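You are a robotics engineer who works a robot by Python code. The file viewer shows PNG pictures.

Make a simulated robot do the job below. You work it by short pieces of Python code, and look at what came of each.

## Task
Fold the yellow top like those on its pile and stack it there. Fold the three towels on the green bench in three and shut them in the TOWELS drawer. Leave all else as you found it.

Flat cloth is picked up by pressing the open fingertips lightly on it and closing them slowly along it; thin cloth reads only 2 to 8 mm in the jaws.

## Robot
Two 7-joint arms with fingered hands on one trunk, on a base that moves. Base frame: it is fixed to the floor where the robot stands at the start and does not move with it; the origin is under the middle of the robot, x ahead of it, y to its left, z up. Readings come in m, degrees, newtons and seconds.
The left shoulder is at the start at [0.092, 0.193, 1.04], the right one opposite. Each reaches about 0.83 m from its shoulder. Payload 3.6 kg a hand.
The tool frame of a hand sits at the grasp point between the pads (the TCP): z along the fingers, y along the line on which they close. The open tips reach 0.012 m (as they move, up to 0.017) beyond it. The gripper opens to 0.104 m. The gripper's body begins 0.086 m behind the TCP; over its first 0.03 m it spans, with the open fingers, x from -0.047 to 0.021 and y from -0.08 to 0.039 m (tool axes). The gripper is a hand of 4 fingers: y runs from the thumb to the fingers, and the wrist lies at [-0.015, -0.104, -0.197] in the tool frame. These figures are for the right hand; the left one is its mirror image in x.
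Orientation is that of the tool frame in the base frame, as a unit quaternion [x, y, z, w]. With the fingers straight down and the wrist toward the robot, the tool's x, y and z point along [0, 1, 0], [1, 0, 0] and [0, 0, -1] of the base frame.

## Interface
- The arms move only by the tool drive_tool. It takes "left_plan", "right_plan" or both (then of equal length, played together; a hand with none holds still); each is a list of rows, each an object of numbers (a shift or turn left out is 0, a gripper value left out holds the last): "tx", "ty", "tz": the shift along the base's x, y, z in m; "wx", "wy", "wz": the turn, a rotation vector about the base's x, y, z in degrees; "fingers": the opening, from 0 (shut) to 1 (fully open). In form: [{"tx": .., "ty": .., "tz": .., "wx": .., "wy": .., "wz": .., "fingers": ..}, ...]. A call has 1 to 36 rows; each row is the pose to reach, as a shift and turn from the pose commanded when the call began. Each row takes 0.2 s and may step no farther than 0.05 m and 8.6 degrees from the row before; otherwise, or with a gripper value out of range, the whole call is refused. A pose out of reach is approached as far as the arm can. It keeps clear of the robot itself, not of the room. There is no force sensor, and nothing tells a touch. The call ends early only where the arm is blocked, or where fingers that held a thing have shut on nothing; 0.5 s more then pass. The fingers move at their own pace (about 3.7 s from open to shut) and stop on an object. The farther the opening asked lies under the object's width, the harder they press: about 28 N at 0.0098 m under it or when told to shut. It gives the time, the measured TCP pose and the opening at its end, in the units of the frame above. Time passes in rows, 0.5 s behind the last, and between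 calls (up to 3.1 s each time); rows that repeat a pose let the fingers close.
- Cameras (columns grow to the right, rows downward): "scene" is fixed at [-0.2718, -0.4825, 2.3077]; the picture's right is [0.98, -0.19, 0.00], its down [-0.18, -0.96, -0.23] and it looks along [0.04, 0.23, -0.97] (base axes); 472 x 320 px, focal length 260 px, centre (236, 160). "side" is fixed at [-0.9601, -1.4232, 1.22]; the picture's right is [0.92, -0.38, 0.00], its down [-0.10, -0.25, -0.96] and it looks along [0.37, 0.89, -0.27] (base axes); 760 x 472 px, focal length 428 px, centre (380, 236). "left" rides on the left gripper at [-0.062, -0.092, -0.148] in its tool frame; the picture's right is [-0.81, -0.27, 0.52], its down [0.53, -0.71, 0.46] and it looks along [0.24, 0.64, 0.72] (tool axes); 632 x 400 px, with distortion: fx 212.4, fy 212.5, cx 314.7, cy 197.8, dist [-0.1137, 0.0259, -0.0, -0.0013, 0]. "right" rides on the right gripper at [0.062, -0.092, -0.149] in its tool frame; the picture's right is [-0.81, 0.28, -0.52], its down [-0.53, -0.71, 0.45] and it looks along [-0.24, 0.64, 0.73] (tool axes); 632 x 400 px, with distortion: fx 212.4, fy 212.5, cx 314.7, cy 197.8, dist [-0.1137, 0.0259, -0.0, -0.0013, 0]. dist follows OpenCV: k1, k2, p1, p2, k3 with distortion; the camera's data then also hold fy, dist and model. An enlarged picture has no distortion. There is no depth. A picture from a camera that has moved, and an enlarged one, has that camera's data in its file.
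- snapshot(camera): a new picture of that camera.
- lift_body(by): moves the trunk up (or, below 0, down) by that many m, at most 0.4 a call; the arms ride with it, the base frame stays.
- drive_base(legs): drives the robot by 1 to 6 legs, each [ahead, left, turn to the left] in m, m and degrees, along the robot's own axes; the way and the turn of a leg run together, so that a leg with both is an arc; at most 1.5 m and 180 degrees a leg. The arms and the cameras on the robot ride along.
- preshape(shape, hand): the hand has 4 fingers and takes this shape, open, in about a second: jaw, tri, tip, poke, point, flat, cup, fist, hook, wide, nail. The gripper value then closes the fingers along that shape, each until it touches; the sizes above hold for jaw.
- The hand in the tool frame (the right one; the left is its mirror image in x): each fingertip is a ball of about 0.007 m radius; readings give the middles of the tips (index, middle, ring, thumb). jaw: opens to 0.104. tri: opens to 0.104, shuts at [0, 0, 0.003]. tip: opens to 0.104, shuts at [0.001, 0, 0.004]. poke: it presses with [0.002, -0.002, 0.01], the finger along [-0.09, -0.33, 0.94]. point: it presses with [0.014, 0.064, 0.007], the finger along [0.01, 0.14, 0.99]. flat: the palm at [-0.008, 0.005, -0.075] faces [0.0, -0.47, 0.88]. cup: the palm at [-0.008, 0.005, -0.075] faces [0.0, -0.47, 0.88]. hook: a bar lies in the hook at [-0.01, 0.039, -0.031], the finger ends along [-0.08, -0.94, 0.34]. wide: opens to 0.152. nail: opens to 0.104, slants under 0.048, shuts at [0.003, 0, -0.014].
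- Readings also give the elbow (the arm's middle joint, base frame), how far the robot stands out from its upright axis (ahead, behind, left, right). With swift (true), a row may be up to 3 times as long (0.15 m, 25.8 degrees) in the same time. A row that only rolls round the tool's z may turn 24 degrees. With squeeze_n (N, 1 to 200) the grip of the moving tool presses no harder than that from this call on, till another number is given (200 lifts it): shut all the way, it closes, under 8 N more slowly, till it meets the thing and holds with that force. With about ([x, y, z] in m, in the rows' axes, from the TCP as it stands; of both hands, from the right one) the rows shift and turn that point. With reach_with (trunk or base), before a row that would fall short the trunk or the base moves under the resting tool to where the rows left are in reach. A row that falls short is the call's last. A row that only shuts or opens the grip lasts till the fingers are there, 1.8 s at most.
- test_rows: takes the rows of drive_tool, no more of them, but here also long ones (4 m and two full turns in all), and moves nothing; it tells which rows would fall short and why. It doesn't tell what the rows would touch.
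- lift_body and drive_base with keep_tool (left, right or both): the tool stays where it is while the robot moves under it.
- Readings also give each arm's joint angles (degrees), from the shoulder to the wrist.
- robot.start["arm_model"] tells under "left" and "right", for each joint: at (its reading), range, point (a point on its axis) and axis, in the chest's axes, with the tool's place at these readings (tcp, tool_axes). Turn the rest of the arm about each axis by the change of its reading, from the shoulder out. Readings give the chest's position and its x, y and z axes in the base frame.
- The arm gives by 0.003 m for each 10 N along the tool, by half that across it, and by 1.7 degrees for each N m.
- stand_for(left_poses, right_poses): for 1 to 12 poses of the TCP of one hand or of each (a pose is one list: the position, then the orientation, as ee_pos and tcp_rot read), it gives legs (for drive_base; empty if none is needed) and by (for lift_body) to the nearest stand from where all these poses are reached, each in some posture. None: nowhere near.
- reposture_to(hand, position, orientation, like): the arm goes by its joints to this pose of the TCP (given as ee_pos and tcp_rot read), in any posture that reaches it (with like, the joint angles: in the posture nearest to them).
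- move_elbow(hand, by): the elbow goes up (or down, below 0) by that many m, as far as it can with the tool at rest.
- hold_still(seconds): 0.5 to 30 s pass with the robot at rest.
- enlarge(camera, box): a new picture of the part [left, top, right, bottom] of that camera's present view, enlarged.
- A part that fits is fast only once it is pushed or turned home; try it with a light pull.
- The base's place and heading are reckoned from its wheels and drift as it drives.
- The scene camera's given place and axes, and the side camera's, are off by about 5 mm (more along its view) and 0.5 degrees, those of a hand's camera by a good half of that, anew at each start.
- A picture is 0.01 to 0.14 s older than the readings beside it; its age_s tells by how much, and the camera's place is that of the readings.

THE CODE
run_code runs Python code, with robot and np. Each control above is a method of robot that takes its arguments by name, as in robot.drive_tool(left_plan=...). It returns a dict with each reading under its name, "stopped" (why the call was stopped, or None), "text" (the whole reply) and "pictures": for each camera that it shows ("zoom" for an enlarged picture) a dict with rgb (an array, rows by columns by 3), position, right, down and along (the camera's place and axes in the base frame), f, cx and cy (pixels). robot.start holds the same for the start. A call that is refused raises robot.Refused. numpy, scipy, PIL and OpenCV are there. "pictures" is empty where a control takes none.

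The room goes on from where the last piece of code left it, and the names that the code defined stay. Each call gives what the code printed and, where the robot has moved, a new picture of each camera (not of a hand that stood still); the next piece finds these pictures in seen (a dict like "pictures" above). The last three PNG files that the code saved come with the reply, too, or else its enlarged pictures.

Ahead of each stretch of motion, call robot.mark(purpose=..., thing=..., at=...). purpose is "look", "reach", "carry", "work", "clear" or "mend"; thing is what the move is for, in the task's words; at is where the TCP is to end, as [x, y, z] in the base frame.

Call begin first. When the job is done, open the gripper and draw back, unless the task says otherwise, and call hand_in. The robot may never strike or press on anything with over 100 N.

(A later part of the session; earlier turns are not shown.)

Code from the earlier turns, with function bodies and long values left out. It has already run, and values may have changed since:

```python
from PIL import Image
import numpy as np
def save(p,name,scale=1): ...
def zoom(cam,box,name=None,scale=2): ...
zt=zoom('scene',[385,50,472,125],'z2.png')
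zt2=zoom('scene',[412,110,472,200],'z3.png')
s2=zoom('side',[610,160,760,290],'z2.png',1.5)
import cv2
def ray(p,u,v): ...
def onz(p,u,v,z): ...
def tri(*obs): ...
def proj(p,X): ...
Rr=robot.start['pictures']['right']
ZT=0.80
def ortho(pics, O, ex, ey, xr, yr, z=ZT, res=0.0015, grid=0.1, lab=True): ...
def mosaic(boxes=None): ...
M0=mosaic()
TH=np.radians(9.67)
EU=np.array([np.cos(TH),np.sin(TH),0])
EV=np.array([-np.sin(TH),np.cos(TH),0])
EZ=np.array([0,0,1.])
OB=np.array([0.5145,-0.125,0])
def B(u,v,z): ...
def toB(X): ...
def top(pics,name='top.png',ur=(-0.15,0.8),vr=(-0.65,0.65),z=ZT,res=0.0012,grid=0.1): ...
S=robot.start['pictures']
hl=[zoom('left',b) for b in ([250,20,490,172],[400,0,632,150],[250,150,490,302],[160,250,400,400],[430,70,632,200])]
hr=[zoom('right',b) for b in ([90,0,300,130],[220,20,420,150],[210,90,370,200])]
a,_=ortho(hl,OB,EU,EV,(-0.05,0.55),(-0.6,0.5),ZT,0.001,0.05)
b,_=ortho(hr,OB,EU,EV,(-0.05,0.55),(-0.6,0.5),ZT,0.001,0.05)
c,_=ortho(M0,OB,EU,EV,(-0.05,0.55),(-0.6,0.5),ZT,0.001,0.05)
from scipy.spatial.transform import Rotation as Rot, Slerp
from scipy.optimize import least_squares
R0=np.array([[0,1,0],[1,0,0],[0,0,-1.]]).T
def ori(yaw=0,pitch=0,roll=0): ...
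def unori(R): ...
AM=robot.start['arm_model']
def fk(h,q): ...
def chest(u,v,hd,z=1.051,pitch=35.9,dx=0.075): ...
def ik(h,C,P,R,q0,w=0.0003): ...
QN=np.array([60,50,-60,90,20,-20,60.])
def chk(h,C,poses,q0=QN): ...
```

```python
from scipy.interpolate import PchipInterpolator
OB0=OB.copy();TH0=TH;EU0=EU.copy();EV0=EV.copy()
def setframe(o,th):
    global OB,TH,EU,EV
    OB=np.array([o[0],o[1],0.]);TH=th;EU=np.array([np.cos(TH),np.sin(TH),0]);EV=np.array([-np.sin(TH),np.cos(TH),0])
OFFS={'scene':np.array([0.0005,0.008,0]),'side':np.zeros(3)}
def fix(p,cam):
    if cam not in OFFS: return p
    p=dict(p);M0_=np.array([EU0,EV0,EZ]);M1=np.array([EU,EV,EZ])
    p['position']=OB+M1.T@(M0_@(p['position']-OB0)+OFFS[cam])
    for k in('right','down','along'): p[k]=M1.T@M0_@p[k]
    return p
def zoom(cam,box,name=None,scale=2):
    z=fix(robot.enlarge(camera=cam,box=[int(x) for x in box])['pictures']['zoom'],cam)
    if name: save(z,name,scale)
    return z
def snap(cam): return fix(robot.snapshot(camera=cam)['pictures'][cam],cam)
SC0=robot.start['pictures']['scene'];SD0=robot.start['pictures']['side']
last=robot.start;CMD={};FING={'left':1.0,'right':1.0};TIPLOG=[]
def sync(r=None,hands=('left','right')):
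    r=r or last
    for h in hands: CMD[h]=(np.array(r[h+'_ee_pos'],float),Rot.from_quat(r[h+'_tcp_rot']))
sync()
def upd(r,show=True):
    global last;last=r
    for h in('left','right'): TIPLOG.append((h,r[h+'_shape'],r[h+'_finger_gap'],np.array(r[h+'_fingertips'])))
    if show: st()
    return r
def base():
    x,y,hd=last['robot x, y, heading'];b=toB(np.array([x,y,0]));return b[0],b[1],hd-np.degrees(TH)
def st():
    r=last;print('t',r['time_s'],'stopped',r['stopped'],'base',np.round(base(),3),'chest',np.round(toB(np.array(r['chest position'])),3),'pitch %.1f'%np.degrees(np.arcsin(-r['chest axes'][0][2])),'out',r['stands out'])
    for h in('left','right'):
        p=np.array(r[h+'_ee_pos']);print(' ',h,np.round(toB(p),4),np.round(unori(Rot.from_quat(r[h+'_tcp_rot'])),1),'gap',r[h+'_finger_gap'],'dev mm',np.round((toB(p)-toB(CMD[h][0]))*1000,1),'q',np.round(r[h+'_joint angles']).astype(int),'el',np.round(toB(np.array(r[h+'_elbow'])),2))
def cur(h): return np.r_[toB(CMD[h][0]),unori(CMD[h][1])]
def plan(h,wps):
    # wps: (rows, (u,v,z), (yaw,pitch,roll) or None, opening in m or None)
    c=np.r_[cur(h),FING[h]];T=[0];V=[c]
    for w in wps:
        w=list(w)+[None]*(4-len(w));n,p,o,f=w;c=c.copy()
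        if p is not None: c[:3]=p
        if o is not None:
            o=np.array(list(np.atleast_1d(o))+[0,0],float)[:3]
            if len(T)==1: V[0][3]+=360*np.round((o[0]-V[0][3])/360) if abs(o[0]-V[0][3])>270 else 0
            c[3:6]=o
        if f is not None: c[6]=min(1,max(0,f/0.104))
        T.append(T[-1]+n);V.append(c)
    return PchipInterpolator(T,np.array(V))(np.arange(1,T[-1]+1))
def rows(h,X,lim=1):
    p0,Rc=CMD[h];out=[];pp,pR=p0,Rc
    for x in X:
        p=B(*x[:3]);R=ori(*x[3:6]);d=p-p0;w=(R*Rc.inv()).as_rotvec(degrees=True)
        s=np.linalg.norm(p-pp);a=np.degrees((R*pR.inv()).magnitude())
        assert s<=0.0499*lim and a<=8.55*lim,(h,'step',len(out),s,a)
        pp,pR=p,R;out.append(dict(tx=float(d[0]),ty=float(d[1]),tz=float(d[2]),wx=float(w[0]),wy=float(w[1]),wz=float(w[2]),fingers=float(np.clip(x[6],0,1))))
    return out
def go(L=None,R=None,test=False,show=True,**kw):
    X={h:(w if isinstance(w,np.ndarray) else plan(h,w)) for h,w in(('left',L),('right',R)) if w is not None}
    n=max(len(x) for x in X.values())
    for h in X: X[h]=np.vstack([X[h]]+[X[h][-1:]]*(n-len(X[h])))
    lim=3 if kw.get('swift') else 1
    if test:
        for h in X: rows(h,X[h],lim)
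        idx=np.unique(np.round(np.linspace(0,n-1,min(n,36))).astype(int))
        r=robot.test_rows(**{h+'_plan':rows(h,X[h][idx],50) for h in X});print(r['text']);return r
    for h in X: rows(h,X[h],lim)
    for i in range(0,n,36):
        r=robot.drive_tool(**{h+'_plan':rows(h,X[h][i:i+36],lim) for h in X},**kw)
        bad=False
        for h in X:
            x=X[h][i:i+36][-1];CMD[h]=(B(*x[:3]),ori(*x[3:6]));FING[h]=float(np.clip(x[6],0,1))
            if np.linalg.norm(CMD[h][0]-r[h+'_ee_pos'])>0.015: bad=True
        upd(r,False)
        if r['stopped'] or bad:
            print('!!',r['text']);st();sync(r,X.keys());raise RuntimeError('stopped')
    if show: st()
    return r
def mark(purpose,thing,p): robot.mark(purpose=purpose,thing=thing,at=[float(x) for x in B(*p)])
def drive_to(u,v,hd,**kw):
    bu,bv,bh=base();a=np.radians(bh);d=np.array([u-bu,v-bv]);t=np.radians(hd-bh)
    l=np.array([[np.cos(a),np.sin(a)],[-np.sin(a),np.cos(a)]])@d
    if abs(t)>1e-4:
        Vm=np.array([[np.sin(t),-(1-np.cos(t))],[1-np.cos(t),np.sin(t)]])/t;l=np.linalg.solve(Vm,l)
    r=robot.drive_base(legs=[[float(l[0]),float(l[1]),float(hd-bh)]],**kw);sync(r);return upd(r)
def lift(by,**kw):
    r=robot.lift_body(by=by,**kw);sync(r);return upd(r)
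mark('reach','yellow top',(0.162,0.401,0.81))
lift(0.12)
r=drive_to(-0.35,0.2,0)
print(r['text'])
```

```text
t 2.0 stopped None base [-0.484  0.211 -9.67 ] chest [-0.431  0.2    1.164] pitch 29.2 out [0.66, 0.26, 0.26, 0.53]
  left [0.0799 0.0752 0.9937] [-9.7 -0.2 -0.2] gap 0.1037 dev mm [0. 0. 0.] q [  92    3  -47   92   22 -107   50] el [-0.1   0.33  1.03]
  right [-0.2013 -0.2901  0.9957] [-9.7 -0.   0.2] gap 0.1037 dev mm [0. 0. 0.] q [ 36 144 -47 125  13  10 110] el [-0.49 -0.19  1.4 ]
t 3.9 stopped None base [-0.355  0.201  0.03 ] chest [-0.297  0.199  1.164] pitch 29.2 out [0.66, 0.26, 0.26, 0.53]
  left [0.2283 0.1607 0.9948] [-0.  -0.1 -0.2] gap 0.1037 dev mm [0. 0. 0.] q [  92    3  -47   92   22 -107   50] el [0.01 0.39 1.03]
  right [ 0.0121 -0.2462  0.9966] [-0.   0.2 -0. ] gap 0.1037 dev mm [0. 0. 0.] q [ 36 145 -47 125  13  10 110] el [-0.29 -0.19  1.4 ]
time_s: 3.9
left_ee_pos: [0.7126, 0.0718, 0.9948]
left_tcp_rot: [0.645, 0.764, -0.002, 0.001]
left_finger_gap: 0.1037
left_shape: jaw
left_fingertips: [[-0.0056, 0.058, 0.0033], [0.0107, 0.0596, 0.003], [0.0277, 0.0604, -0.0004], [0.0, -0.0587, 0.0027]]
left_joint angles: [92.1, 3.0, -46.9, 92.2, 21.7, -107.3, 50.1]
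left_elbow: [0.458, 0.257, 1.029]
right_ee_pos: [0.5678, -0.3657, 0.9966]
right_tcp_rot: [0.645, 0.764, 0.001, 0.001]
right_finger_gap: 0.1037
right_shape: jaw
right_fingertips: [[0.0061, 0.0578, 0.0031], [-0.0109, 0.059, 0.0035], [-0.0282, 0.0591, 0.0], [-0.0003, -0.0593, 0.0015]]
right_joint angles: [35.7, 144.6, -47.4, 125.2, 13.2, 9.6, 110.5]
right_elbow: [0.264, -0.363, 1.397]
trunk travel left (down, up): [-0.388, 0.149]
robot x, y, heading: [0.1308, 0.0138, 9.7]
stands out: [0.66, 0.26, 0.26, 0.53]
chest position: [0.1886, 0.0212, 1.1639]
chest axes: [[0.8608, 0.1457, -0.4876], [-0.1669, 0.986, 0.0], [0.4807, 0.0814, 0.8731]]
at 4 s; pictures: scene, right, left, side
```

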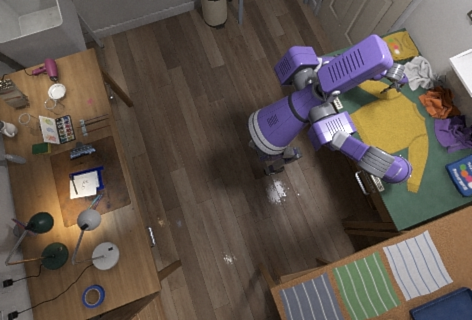

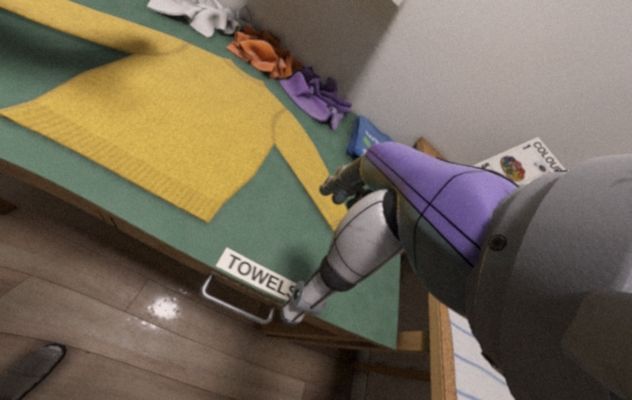

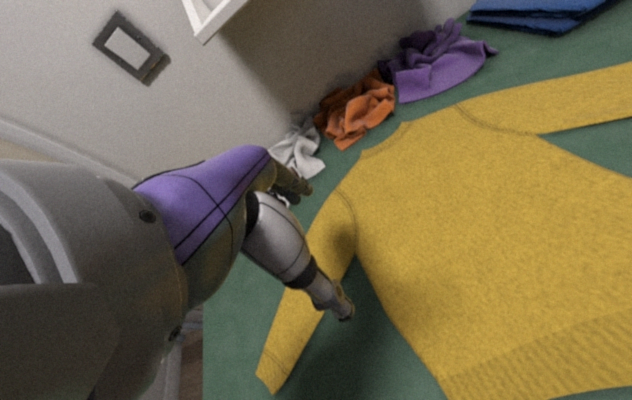

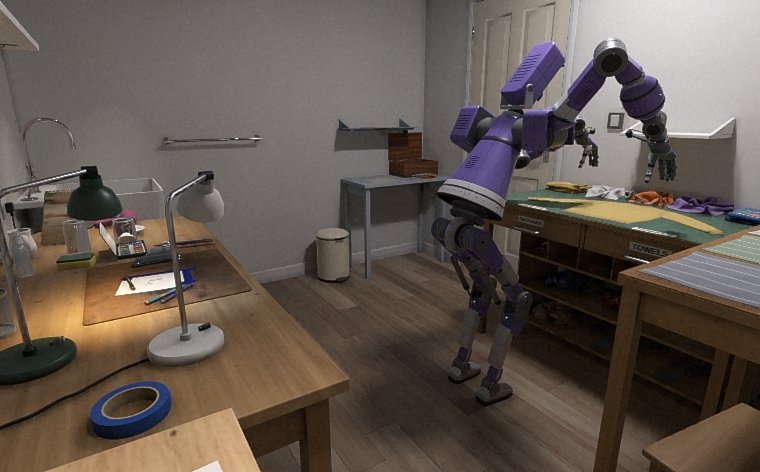

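```python
def handmos(h,pts,half=75):
    p=snap(h);out=[]
    for P in pts:
        u,v=proj(p,B(*P))
        if -20<u<652 and -20<v<420:
            u=np.clip(u,half*1.58,632-half*1.58);v=np.clip(v,half,400-half)
            out.append(zoom(h,[u-half*1.58,v-half,u+half*1.58,v+half]))
    return out
def handall(h):
    xs=(235,410) if h=='left' else (0,175)
    return [zoom(h,[x,y,x+222,y+150]) for x in xs for y in (0,125,250)]
hl=handall('left');hr=handall('right')
a,_=ortho(hl,OB,EU,EV,(-0.05,0.75),(-0.5,0.6),ZT,0.001,0.05)
b,_=ortho(hr,OB,EU,EV,(-0.05,0.55),(-0.6,0.5),ZT,0.001,0.05)
Image.fromarray(a).save('z1.png');Image.fromarray(b).save('z2.png')
Lw=[(10,(0.08,0.52,0.97),(-45,0,0),0.05)]
Rw=[(9,(0.12,0.05,0.96),(22,0,0),0.085),(9,(0.162,0.38,0.89),(40,0,0),0.07),(4,(0.162,0.401,0.812),None,None),(5,(0.162,0.33,0.92)),(7,(0.17,0.08,1.0)),(7,(0.17,-0.14,0.87)),(5,(0.1,0.04,0.83),(70,0,0))]
_=go(Lw,Rw,test=True)
```

```text
Traceback (most recent call last):
  File "code10", line 19, in <module>
    _=go(Lw,Rw,test=True)
  File "code9", line 64, in go
    for h in X: rows(h,X[h],lim)
                ~~~~^^^^^^^^^^^^
  File "code9", line 55, in rows
    assert s<=0.0499*lim and a<=8.55*lim,(h,'step',len(out),s,a)
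           ^^^^^^^^^^^^^^^^^^^^^^^^^^^^^
AssertionError: ('right', 'step', 44, np.float64(0.05367279889161251), np.float64(8.120000000000001))
at 4 s; pictures: z1.png, z2.png
```

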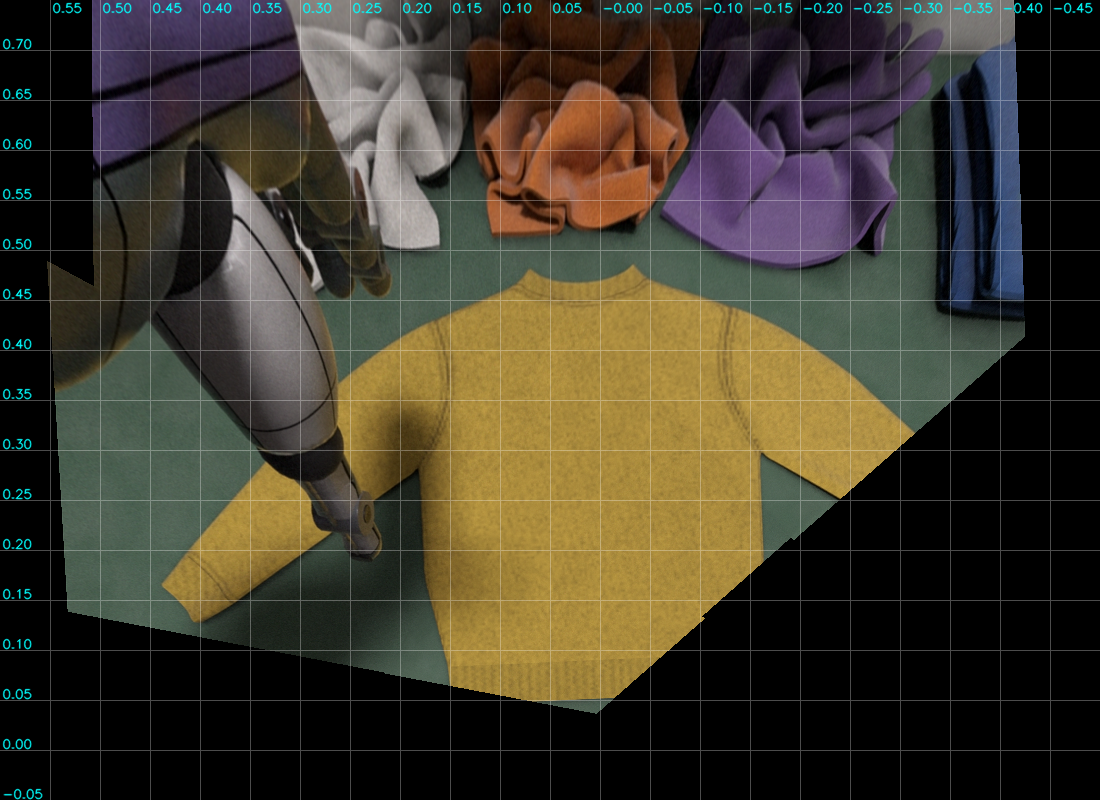

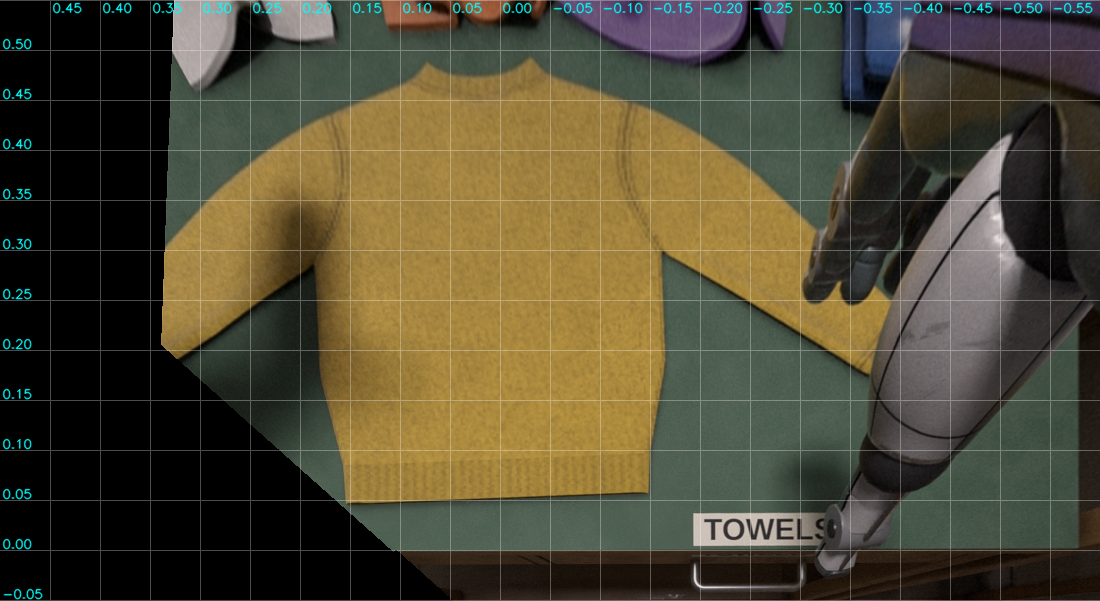

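```python
def spline(h,wps):
    c=np.r_[cur(h),FING[h]];T=[0];V=[c]
    for w in wps:
        w=list(w)+[None]*(4-len(w));n,p,o,f=w;c=c.copy()
        if p is not None: c[:3]=p
        if o is not None:
            o=np.array(list(np.atleast_1d(o))+[0,0],float)[:3]
            if len(T)==1 and abs(o[0]-V[0][3])>270: V[0][3]+=360*np.round((o[0]-V[0][3])/360)
            c[3:6]=o
        if f is not None: c[6]=min(1,max(0,f/0.104))
        T.append(T[-1]+n);V.append(c)
    S=PchipInterpolator(T,np.array(V));return (lambda t:S(np.minimum(t,T[-1]))),T[-1]
def oris(X): return Rot.from_euler('ZYX',np.c_[np.degrees(TH)+X[:,3],-X[:,4],X[:,5]],degrees=True)
def retime(W,lim=1):
    S={h:spline(h,w) for h,w in W.items()};T=max(s[1] for s in S.values());t=np.linspace(0,T,int(T*20)+1);c=np.diff(t)
    for h in S:
        X=S[h][0](t);Rr=oris(X)
        c=np.maximum(c,np.linalg.norm(np.diff(X[:,:3],axis=0),axis=1)/(0.048*lim));c=np.maximum(c,np.degrees((Rr[1:]*Rr[:-1].inv()).magnitude())/(8.2*lim))
    C=np.r_[0,np.cumsum(c)];n=int(np.ceil(C[-1]-1e-6));tt=np.interp(np.linspace(0,C[-1],n+1)[1:],C,t)
    return {h:S[h][0](tt) for h in S}
def go(L=None,R=None,test=False,show=True,tol=0.015,**kw):
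    lim=3 if kw.get('swift') else 1
    X=retime({h:w for h,w in(('left',L),('right',R)) if w is not None},lim);n=len(next(iter(X.values())))
    for h in X: rows(h,X[h],lim)
    if test:
        idx=np.unique(np.round(np.linspace(0,n-1,min(n,36))).astype(int))
        r=robot.test_rows(**{h+'_plan':rows(h,X[h][idx],50) for h in X});print(n,'rows:',r['text']);return X
    for i in range(0,n,36):
        r=robot.drive_tool(**{h+'_plan':rows(h,X[h][i:i+36],lim) for h in X},**kw)
        bad=False
        for h in X:
            x=X[h][i:i+36][-1];CMD[h]=(B(*x[:3]),ori(*x[3:6]));FING[h]=float(np.clip(x[6],0,1))
            if np.linalg.norm(CMD[h][0]-r[h+'_ee_pos'])>tol: bad=True
        upd(r,False)
        if r['stopped'] or bad:
            print('!!',r['text'][:700]);st();sync(r,X.keys());raise RuntimeError('stopped')
    if show: st()
    return r
Lw=[(10,(0.08,0.54,0.97),(-45,0,0),0.05)]
Rw=[(9,(0.12,0.05,0.96),(22,0,0),0.085),(9,(0.160,0.385,0.89),(40,0,0),0.07),(4,(0.160,0.407,0.812),None,None),(5,(0.162,0.33,0.92)),(7,(0.17,0.08,1.0)),(7,(0.17,-0.14,0.87)),(5,(0.1,0.04,0.83),(70,0,0))]
_=go(Lw,Rw,test=True)
_=go(Lw,Rw[:3],test=True)
```

```text
47 rows: right hand would fall short: row 10, 11, 12, 13, 14, 15, 16, 17, 18, 19, 20, 21, 22, 23 (row 10: joint 2 at its end (1 is at the shoulder); short by 0.009 m and 1.0 degrees; another posture of the arm reaches the last pose; with reach_with the robot looks for a place from which the rows are in reach)
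left fingertips at the last pose, as now bent (base frame): [[0.547, 0.382, 0.967], [0.558, 0.396, 0.966], [0.568, 0.409, 0.97], [0.455, 0.455, 0.968]]
right fingertips at the last pose, as now bent (base frame): [[0.611, -0.011, 0.827], [0.628, -0.013, 0.826], [0.645, -0.016, 0.83], [0.596, -0.127, 0.828]]
22 rows: right hand would fall short: row 13, 14, 15, 16, 17, 18, 19, 20, 21, 22 (row 13: joint 2 at its end (1 is at the shoulder); short by 0.017 m and 1.0 degrees; the last pose is in reach with the trunk moved by 0.05 m; with reach_with the robot looks for a place from which the rows are in reach)
left fingertips at the last pose, as now bent (base frame): [[0.547, 0.382, 0.967], [0.558, 0.396, 0.966], [0.568, 0.409, 0.97], [0.455, 0.455, 0.968]]
right fingertips at the last pose, as now bent (base frame): [[0.637, 0.351, 0.809], [0.651, 0.341, 0.808], [0.664, 0.33, 0.812], [0.566, 0.258, 0.81]]
at 4 s; pictures: scene, side
```

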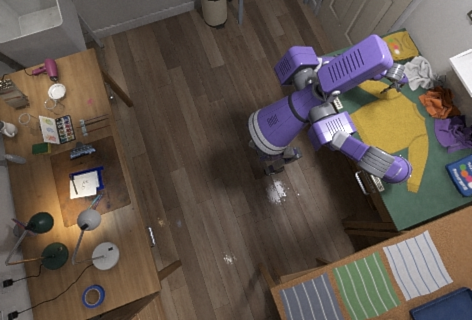

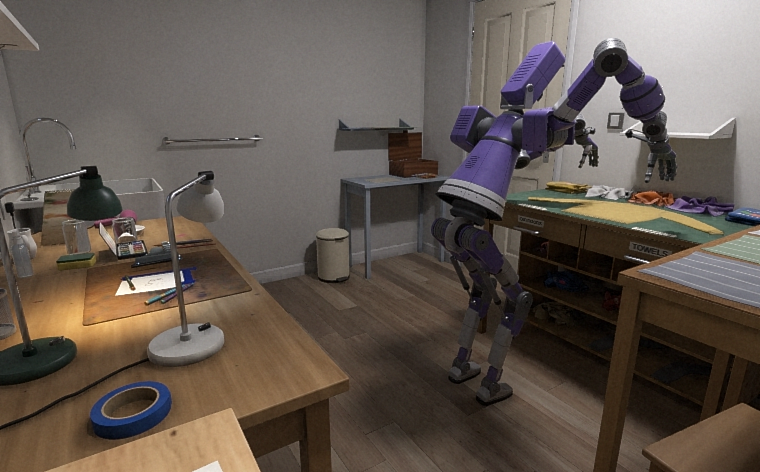

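```python
def Cnow(): return np.array(last['chest position']),np.array(last['chest axes']).T
q,e,er,el=ik('right',Cnow(),B(0.10,-0.03,0.99),ori(15),np.array([85,45,-65,115,40,-75,55.]));print(q,e,er,el)
mark('reach','yellow top',(0.160,0.407,0.81))
go(L=[(10,(0.10,0.56,0.97),(-45,0,0),0.05)])
def repost(h,p,o,like):
    r=robot.reposture_to(hand=h,position=[float(x) for x in B(*p)],orientation=[float(x) for x in ori(*o).as_quat()],like=[float(x) for x in like]);sync(r,[h]);return upd(r)
r=repost('right',(0.10,-0.03,0.99),(15,0,0),q)
print(r['left_fingertips'])
Rw=[(10,(0.160,0.385,0.89),(40,0,0),0.07),(4,(0.160,0.407,0.812),None,None),(5,(0.162,0.33,0.92)),(7,(0.17,0.08,1.0)),(7,(0.17,-0.14,0.87)),(5,(0.1,0.04,0.83),(70,0,0))]
_=go(None,Rw,test=True)
```

```text
[ 92.2113  74.446  -52.7468 132.7365  68.1263 -74.751   41.7193] 1.2569148644910941e-05 0.015399118705982965 [-0.1773 -0.2883  1.1217]
t 6.5 stopped None base [-0.355  0.201  0.03 ] chest [-0.296  0.199  1.164] pitch 29.2 out [0.52, 0.26, 0.57, 0.53]
  left [0.1009 0.5604 0.9701] [-45.    0.2   0.3] gap 0.0516 dev mm [0.9 0.4 0.1] q [ 39  77   4 107  98 -73 -29] el [-0.24  0.7   1.09]
  right [ 0.0129 -0.2464  0.9965] [-0.   0.1  0.1] gap 0.1037 dev mm [ 0.8 -0.1 -0.1] q [ 36 145 -47 125  13  10 110] el [-0.29 -0.19  1.4 ]
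t 9.2 stopped None base [-0.355  0.201  0.03 ] chest [-0.296  0.199  1.163] pitch 29.3 out [0.53, 0.26, 0.57, 0.56]
  left [0.1008 0.5601 0.9702] [-44.9   0.    0.3] gap 0.0505 dev mm [0.8 0.1 0.2] q [ 39  77   3 107  98 -74 -28] el [-0.24  0.7   1.09]
  right [ 0.1    -0.0302  0.9899] [14.7 -0.  -0.2] gap 0.1037 dev mm [0. 0. 0.] q [ 90  74 -50 133  68 -76  42] el [-0.18 -0.29  1.12]
[[-0.0063, 0.0322, 0.004], [0.0113, 0.0329, 0.0029], [0.0262, 0.0331, 0.0007], [0.0001, -0.0317, 0.0017]]
40 rows: every row is in reach
right fingertips at the last pose, as now bent (base frame): [[0.611, -0.01, 0.827], [0.627, -0.012, 0.826], [0.644, -0.015, 0.83], [0.596, -0.127, 0.828]]
at 9 s; pictures: scene, right, left, side
```

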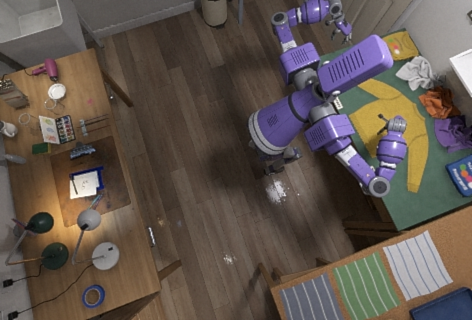

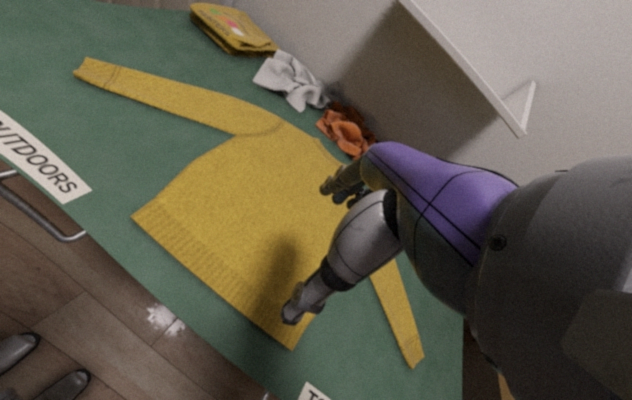

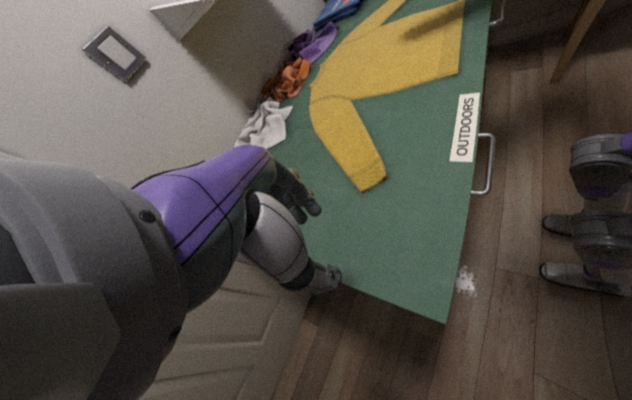

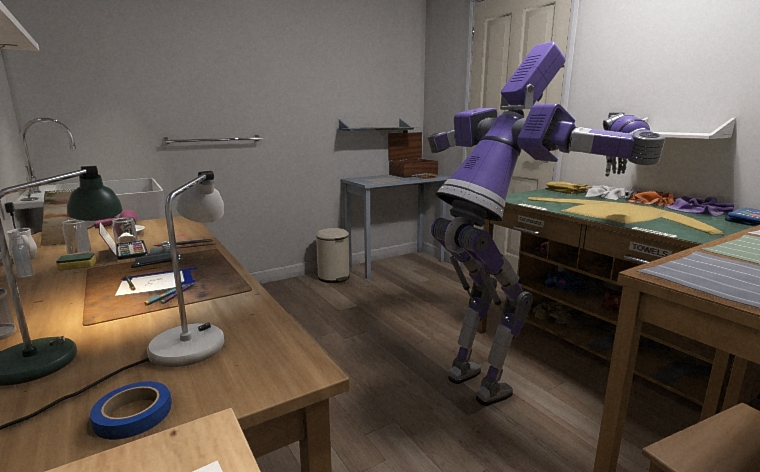

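```python
go(R=[(10,(0.158,0.38,0.885),(40,0,0),0.07),(3,(0.160,0.407,0.83)),(2,(0.160,0.407,0.812))])
print(last['right_fingertips'])
def tipzoom(h,name,half=70,scale=1.5,P=None):
    p=snap(h);u,v=proj(p,last[h+'_ee_pos'] if P is None else B(*P));return zoom(h,[max(0,u-half*1.58),max(0,v-half),min(632,u+half*1.58),min(400,v+half)],name,scale)
_=tipzoom('right','z1.png');_=tipzoom('left','z2.png',40,P=(0.16,0.407,0.81))
```

```text
t 12.9 stopped None base [-0.355  0.201  0.03 ] chest [-0.296  0.199  1.164] pitch 29.2 out [0.58, 0.26, 0.57, 0.26]
  left [0.1008 0.5602 0.97  ] [-44.9   0.    0.3] gap 0.0505 dev mm [0.8 0.2 0. ] q [ 39  77   3 107  98 -73 -28] el [-0.24  0.7   1.09]
  right [0.16   0.4075 0.8122] [40.1  0.   0.3] gap 0.0729 dev mm [0.  0.5 0.2] q [ 95  -3 -87  75  40 -60  45] el [0.01 0.05 1.03]
[[0.0055, 0.0421, 0.004], [-0.011, 0.0424, 0.004], [-0.0273, 0.0436, -0.0003], [0.0001, -0.0435, 0.0028]]
at 13 s; pictures: scene, right, side, z1.png, z2.png
```

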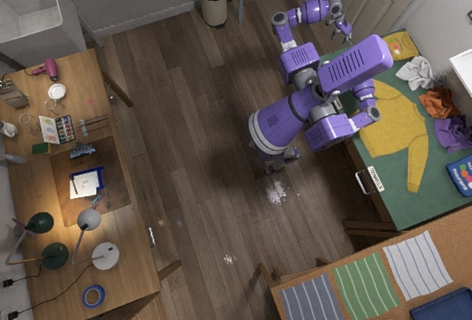

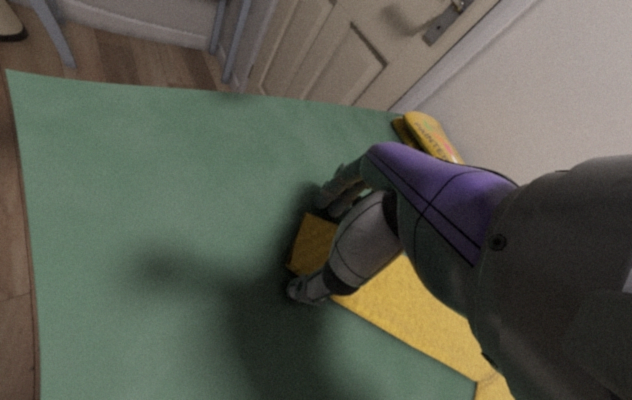

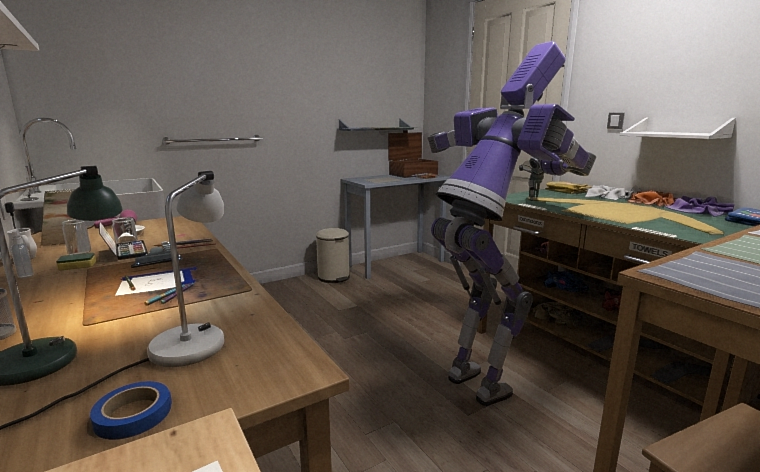

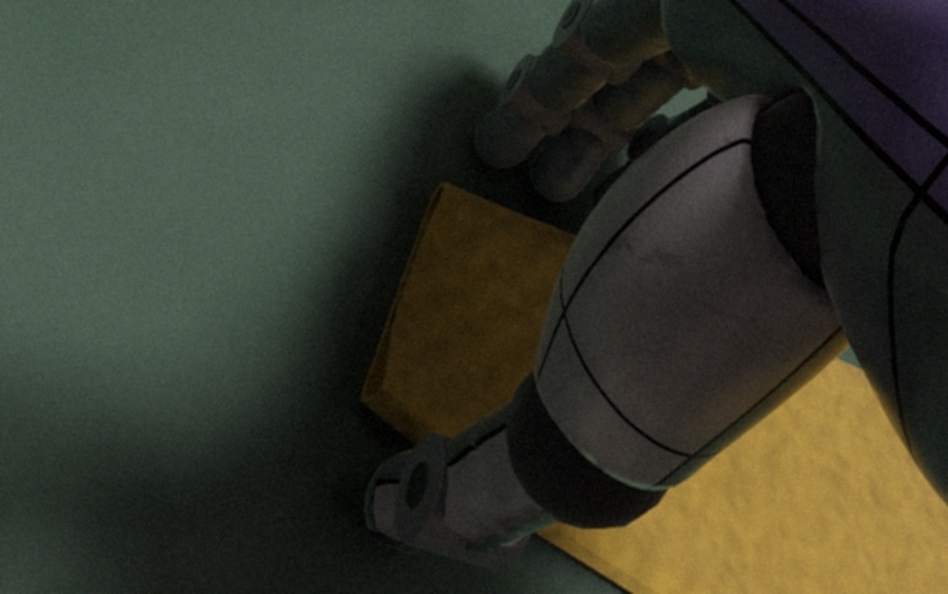

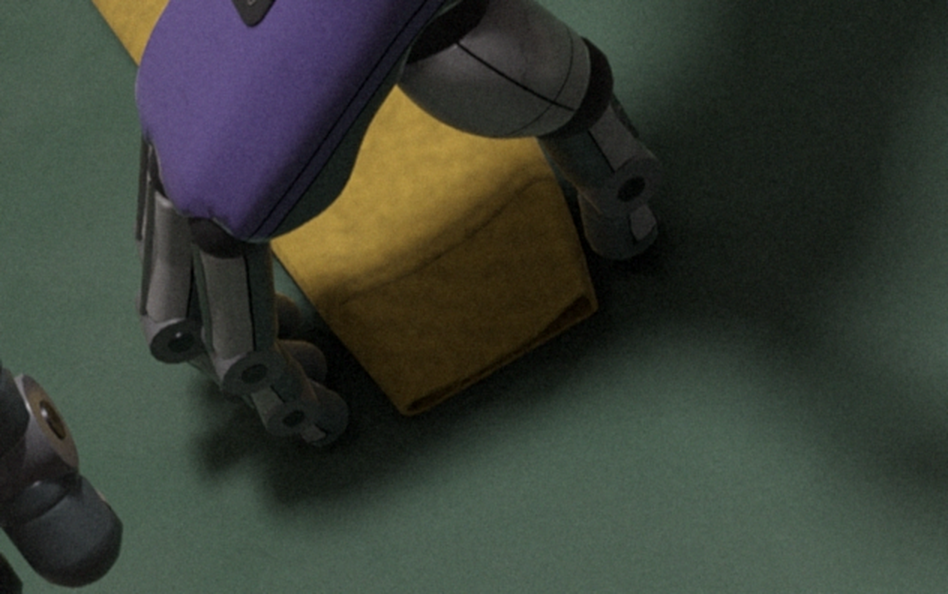

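```python
za=tipzoom('right',None);zb=tipzoom('left',None,40,P=(0.16,0.407,0.81))
for a,b in(((445,184),(408,414)),((361,400),(598,310))):
    X,e=tri((za,a[0]/1.5,a[1]/1.5),(zb,b[0]/1.5,b[1]/1.5));print(toB(X),e)
go(R=[(1,(0.160,0.407,0.809),None,0.066)])
print(last['right_fingertips'])
```

```text
[0.1707 0.4334 0.8018] [0.0021, 0.0021]
[0.1326 0.3971 0.7961] [0.0009, 0.0009]
t 13.5 stopped None base [-0.355  0.201  0.03 ] chest [-0.297  0.199  1.164] pitch 29.2 out [0.58, 0.26, 0.57, 0.26]
  left [0.1004 0.5599 0.9703] [-44.9   0.2   0.3] gap 0.0505 dev mm [ 0.4 -0.1  0.3] q [ 39  77   3 107  98 -73 -28] el [-0.24  0.7   1.09]
  right [0.1594 0.4077 0.8123] [40.2  0.   0.3] gap 0.0556 dev mm [-0.6  0.7  3.3] q [ 95  -3 -87  75  40 -60  45] el [0.01 0.05 1.03]
[[0.0058, 0.0357, 0.0038], [-0.0111, 0.0365, 0.0039], [-0.0271, 0.0414, 0.0001], [0.0003, -0.0324, 0.003]]
at 14 s; pictures: scene, right, side, 058_zoom.png, 060_zoom.png
```

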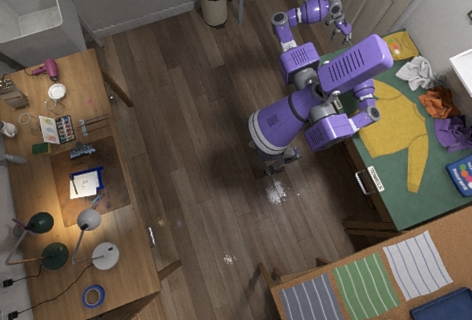

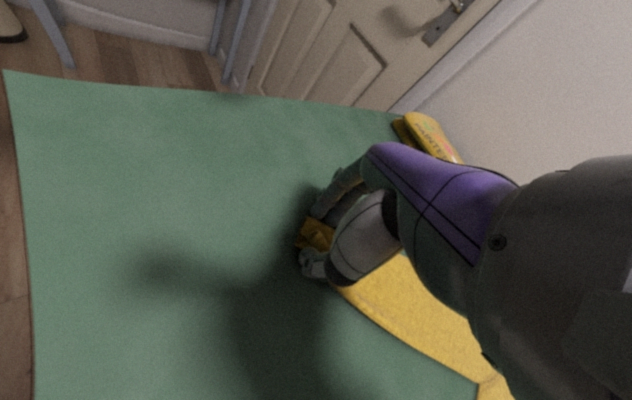

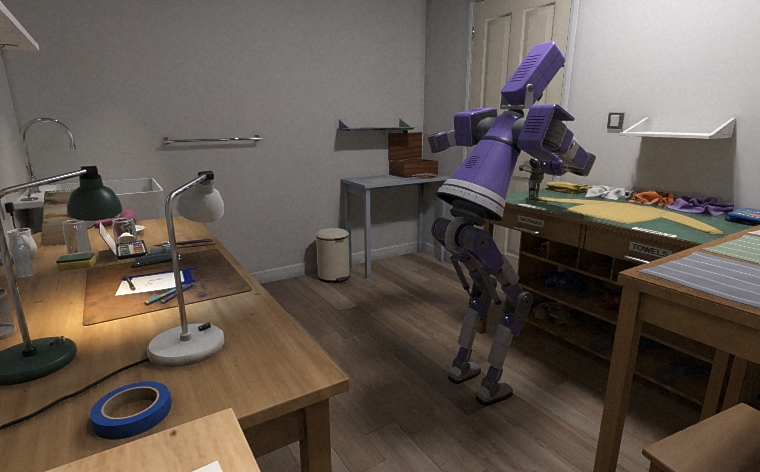

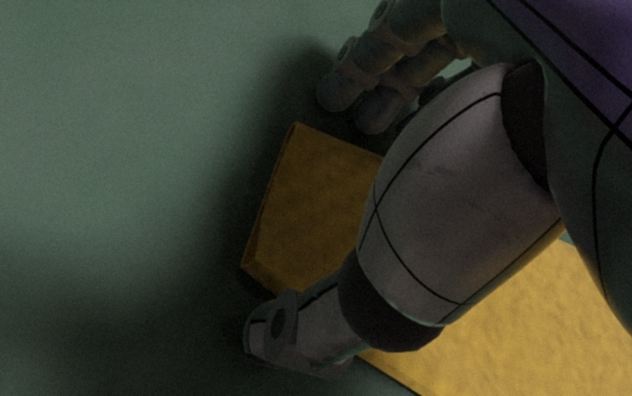

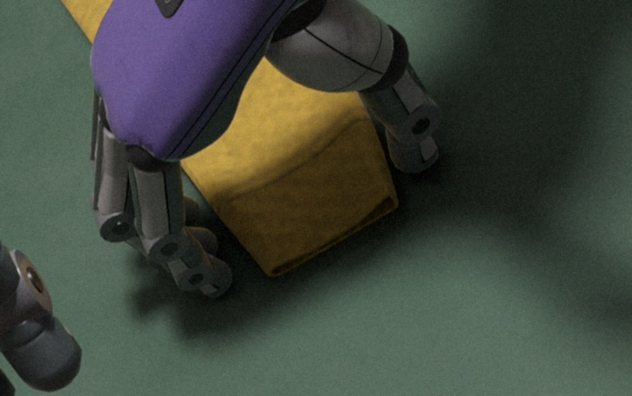

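```python
r=robot.snapshot(camera='right');print(r['text'][:900])
go(R=[(1,(0.160,0.407,0.8105),None,0.0),(1,None,None,0.0)])
print(last['right_fingertips'])
_=tipzoom('right','z1.png');_=tipzoom('left','z2.png',40,P=(0.16,0.407,0.81))
```

```text
taken
t 15.1 stopped None base [-0.355  0.201  0.03 ] chest [-0.296  0.199  1.164] pitch 29.2 out [0.57, 0.26, 0.57, 0.26]
  left [0.1008 0.5601 0.9702] [-44.9   0.2   0.3] gap 0.0505 dev mm [0.8 0.1 0.2] q [ 39  77   3 107  98 -73 -28] el [-0.24  0.7   1.09]
  right [0.1602 0.4073 0.8107] [40.1  0.   0.3] gap 0.0192 dev mm [0.2 0.3 0.2] q [ 95  -3 -87  75  40 -60  45] el [0.   0.05 1.03]
[[0.0051, 0.0131, 0.0032], [-0.0109, 0.0133, 0.0016], [-0.0265, 0.0151, 0.0], [0.0021, -0.002, -0.0025]]
at 15 s; pictures: scene, right, side, z1.png, z2.png
```

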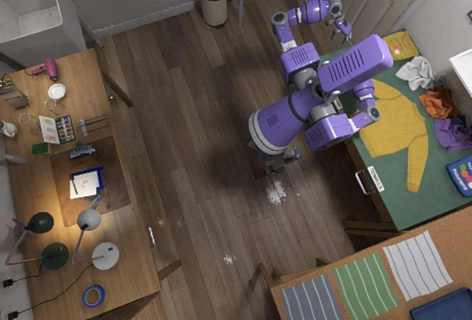

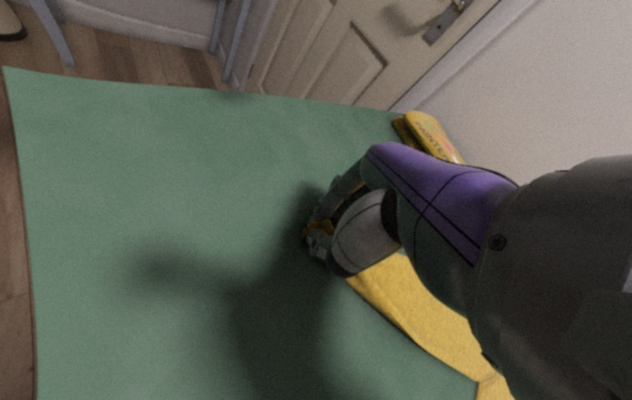

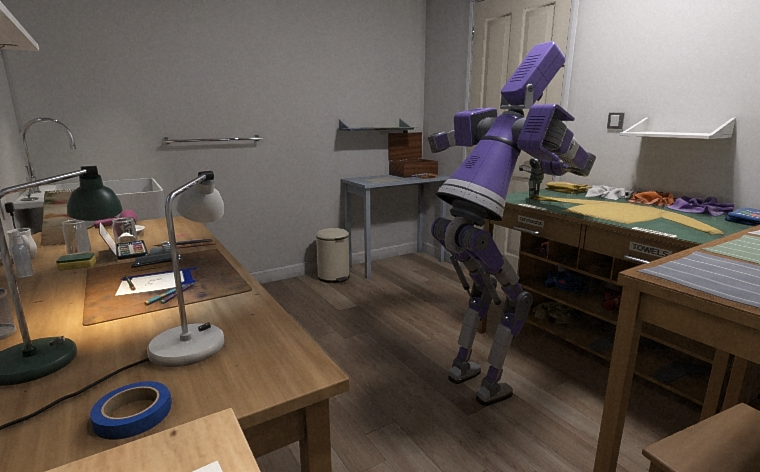

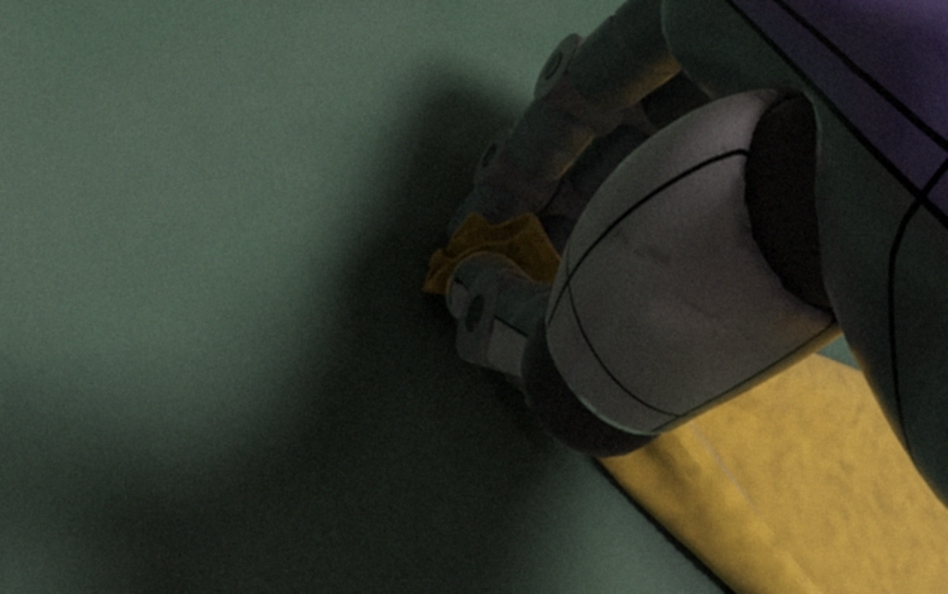

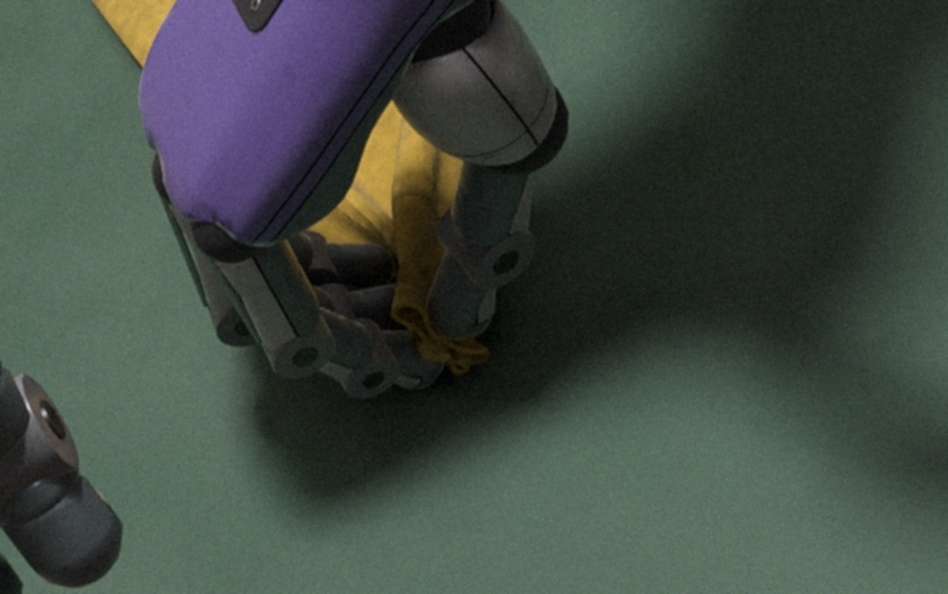

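```python
Rw=[(4,(0.165,0.35,0.885)),(5,(0.173,0.19,0.975)),(6,(0.18,0.02,0.965))]
Lw=[(4,(0.09,0.555,0.97),(-52,0,0)),(6,(0.075,0.40,0.95),(-75,0,0)),(7,(0.072,0.17,0.87),(-88,0,0),0.034),(2,(0.072,0.148,0.84))]
go(Lw,Rw,test=True)
mark('work','yellow top',(0.18,0.02,0.965))
go(Lw,Rw)
_=tipzoom('left','z1.png',90);_=zoom('side',[510,150,680,250],'z2.png',1.3)
```

```text
19 rows: every row is in reach
left fingertips at the last pose, as now bent (base frame): [[0.562, 0.001, 0.836], [0.578, 0.003, 0.836], [0.594, 0.006, 0.84], [0.554, 0.065, 0.837]]
right fingertips at the last pose, as now bent (base frame): [[0.694, -0.061, 0.963], [0.705, -0.072, 0.963], [0.718, -0.081, 0.965], [0.686, -0.074, 0.968]]
t 19.3 stopped None base [-0.355  0.201  0.03 ] chest [-0.296  0.199  1.164] pitch 29.2 out [0.59, 0.26, 0.35, 0.52]
  left [0.0728 0.1473 0.8398] [-87.8   0.    0.1] gap 0.0343 dev mm [ 0.8 -0.7 -0.2] q [ 71  21 -52 107  64 -80 -25] el [-0.07  0.48  0.94]
  right [0.1801 0.0201 0.9652] [40.1  0.   0.3] gap 0.0035 dev mm [0.1 0.1 0.2] q [102  59 -66 109  80 -64   8] el [-0.1  -0.25  1.11]
at 19 s; pictures: scene, right, left, side, z1.png, z2.png
```

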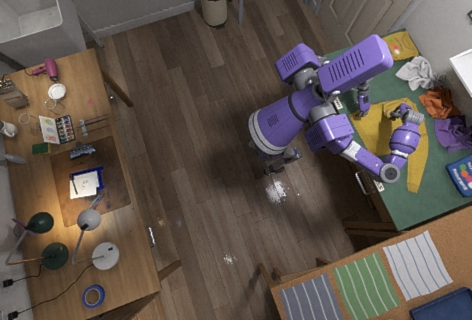

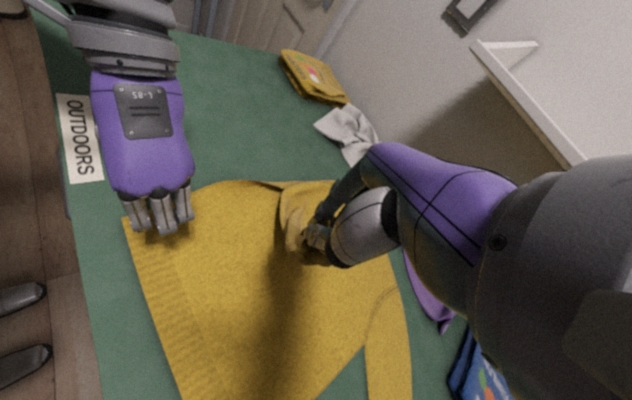

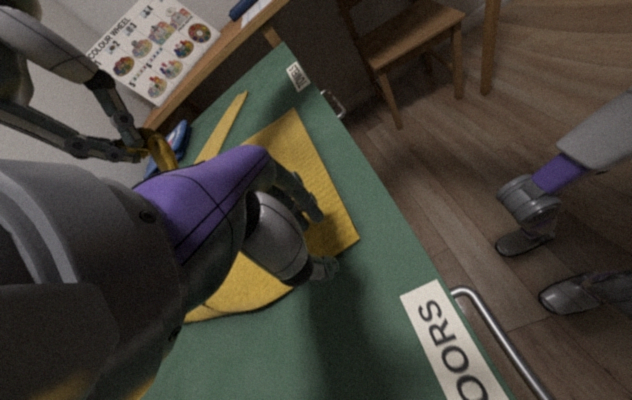

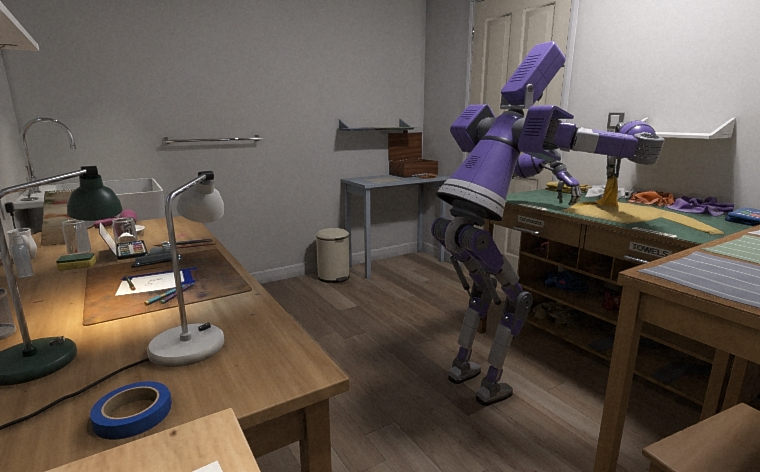

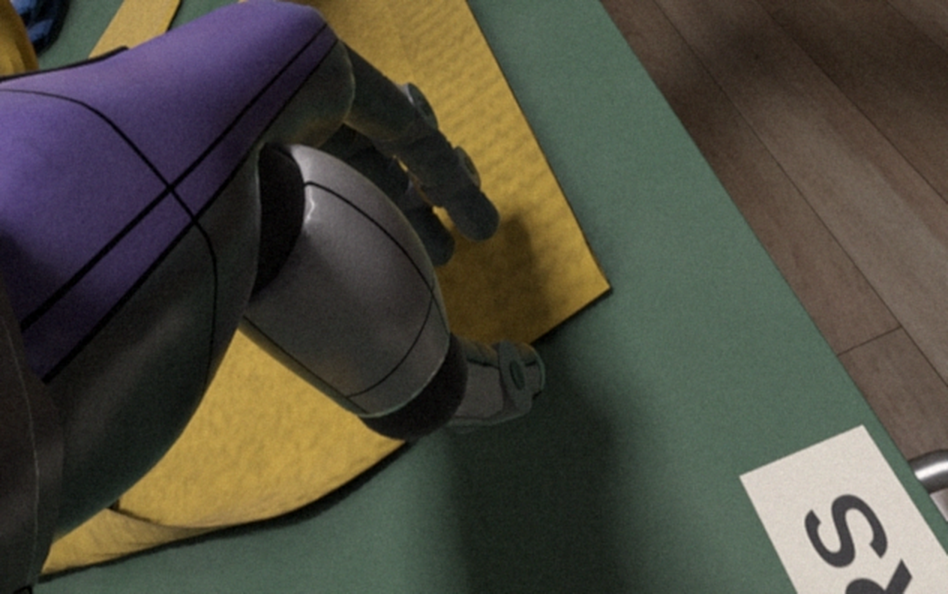

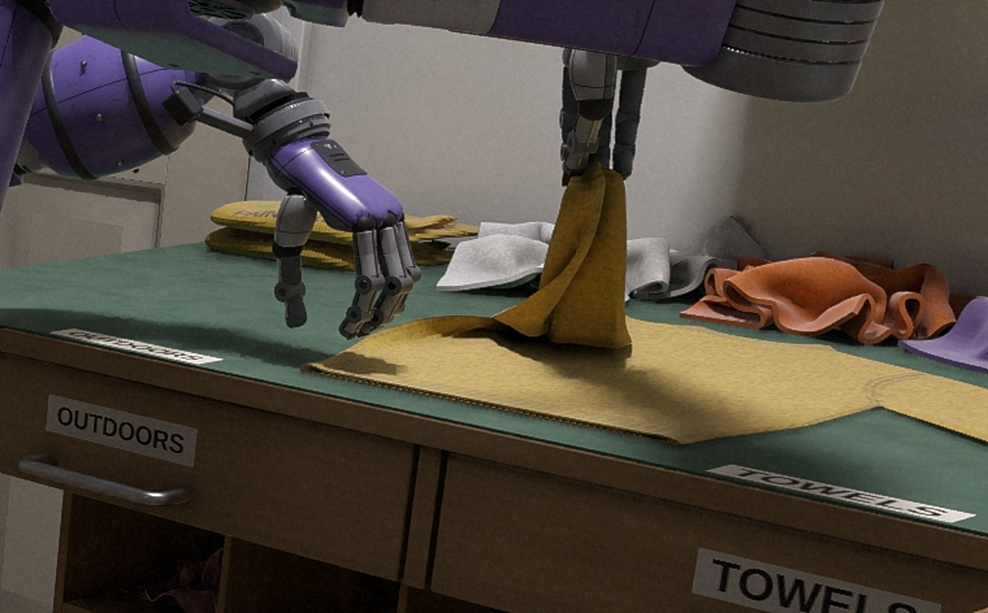

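```python
zl=tipzoom('left',None,90);print(toB(onz(zl,610/1.5,290/1.5,0.803)),toB(onz(zl,535/1.5,340/1.5,0.803)))
hr=handall('right')
b,_=ortho(hr,OB,EU,EV,(-0.05,0.55),(-0.35,0.35),0.803,0.0008,0.05);Image.fromarray(b).save('z1.png')
def scenetop(name,ur,vr,res=0.0008,grid=0.05,z=0.803,pxbox=84):
    sc=fix(SC0,'scene');cs=proj(sc,np.array([B(u,v,z) for u in ur for v in vr]));x0,y0=np.floor(cs.min(0))-1;x1,y1=np.ceil(cs.max(0))+1
    x0=max(0,x0);y0=max(0,y0);x1=min(472,x1);y1=min(320,y1);w=pxbox;h=int(pxbox*320/472)
    xs=np.linspace(x0,max(x0,x1-w),int(np.ceil(max(0,x1-x0-w)/(w-8)))+1);ys=np.linspace(y0,max(y0,y1-h),int(np.ceil(max(0,y1-y0-h)/(h-8)))+1)
    P=[zoom('scene',[min(x,472-w),min(y,320-h),min(x,472-w)+w,min(y,320-h)+h]) for x in xs for y in ys]
    im,raw=ortho(P,OB,EU,EV,ur,vr,z,res,grid)
    if name: Image.fromarray(im).save(name)
    return P
_=scenetop('z2.png',(-0.05,0.55),(-0.35,0.35))
```

```text
[0.0453 0.1507 0.803 ] [0.074  0.1541 0.803 ]
at 19 s; pictures: z1.png, z2.png
```

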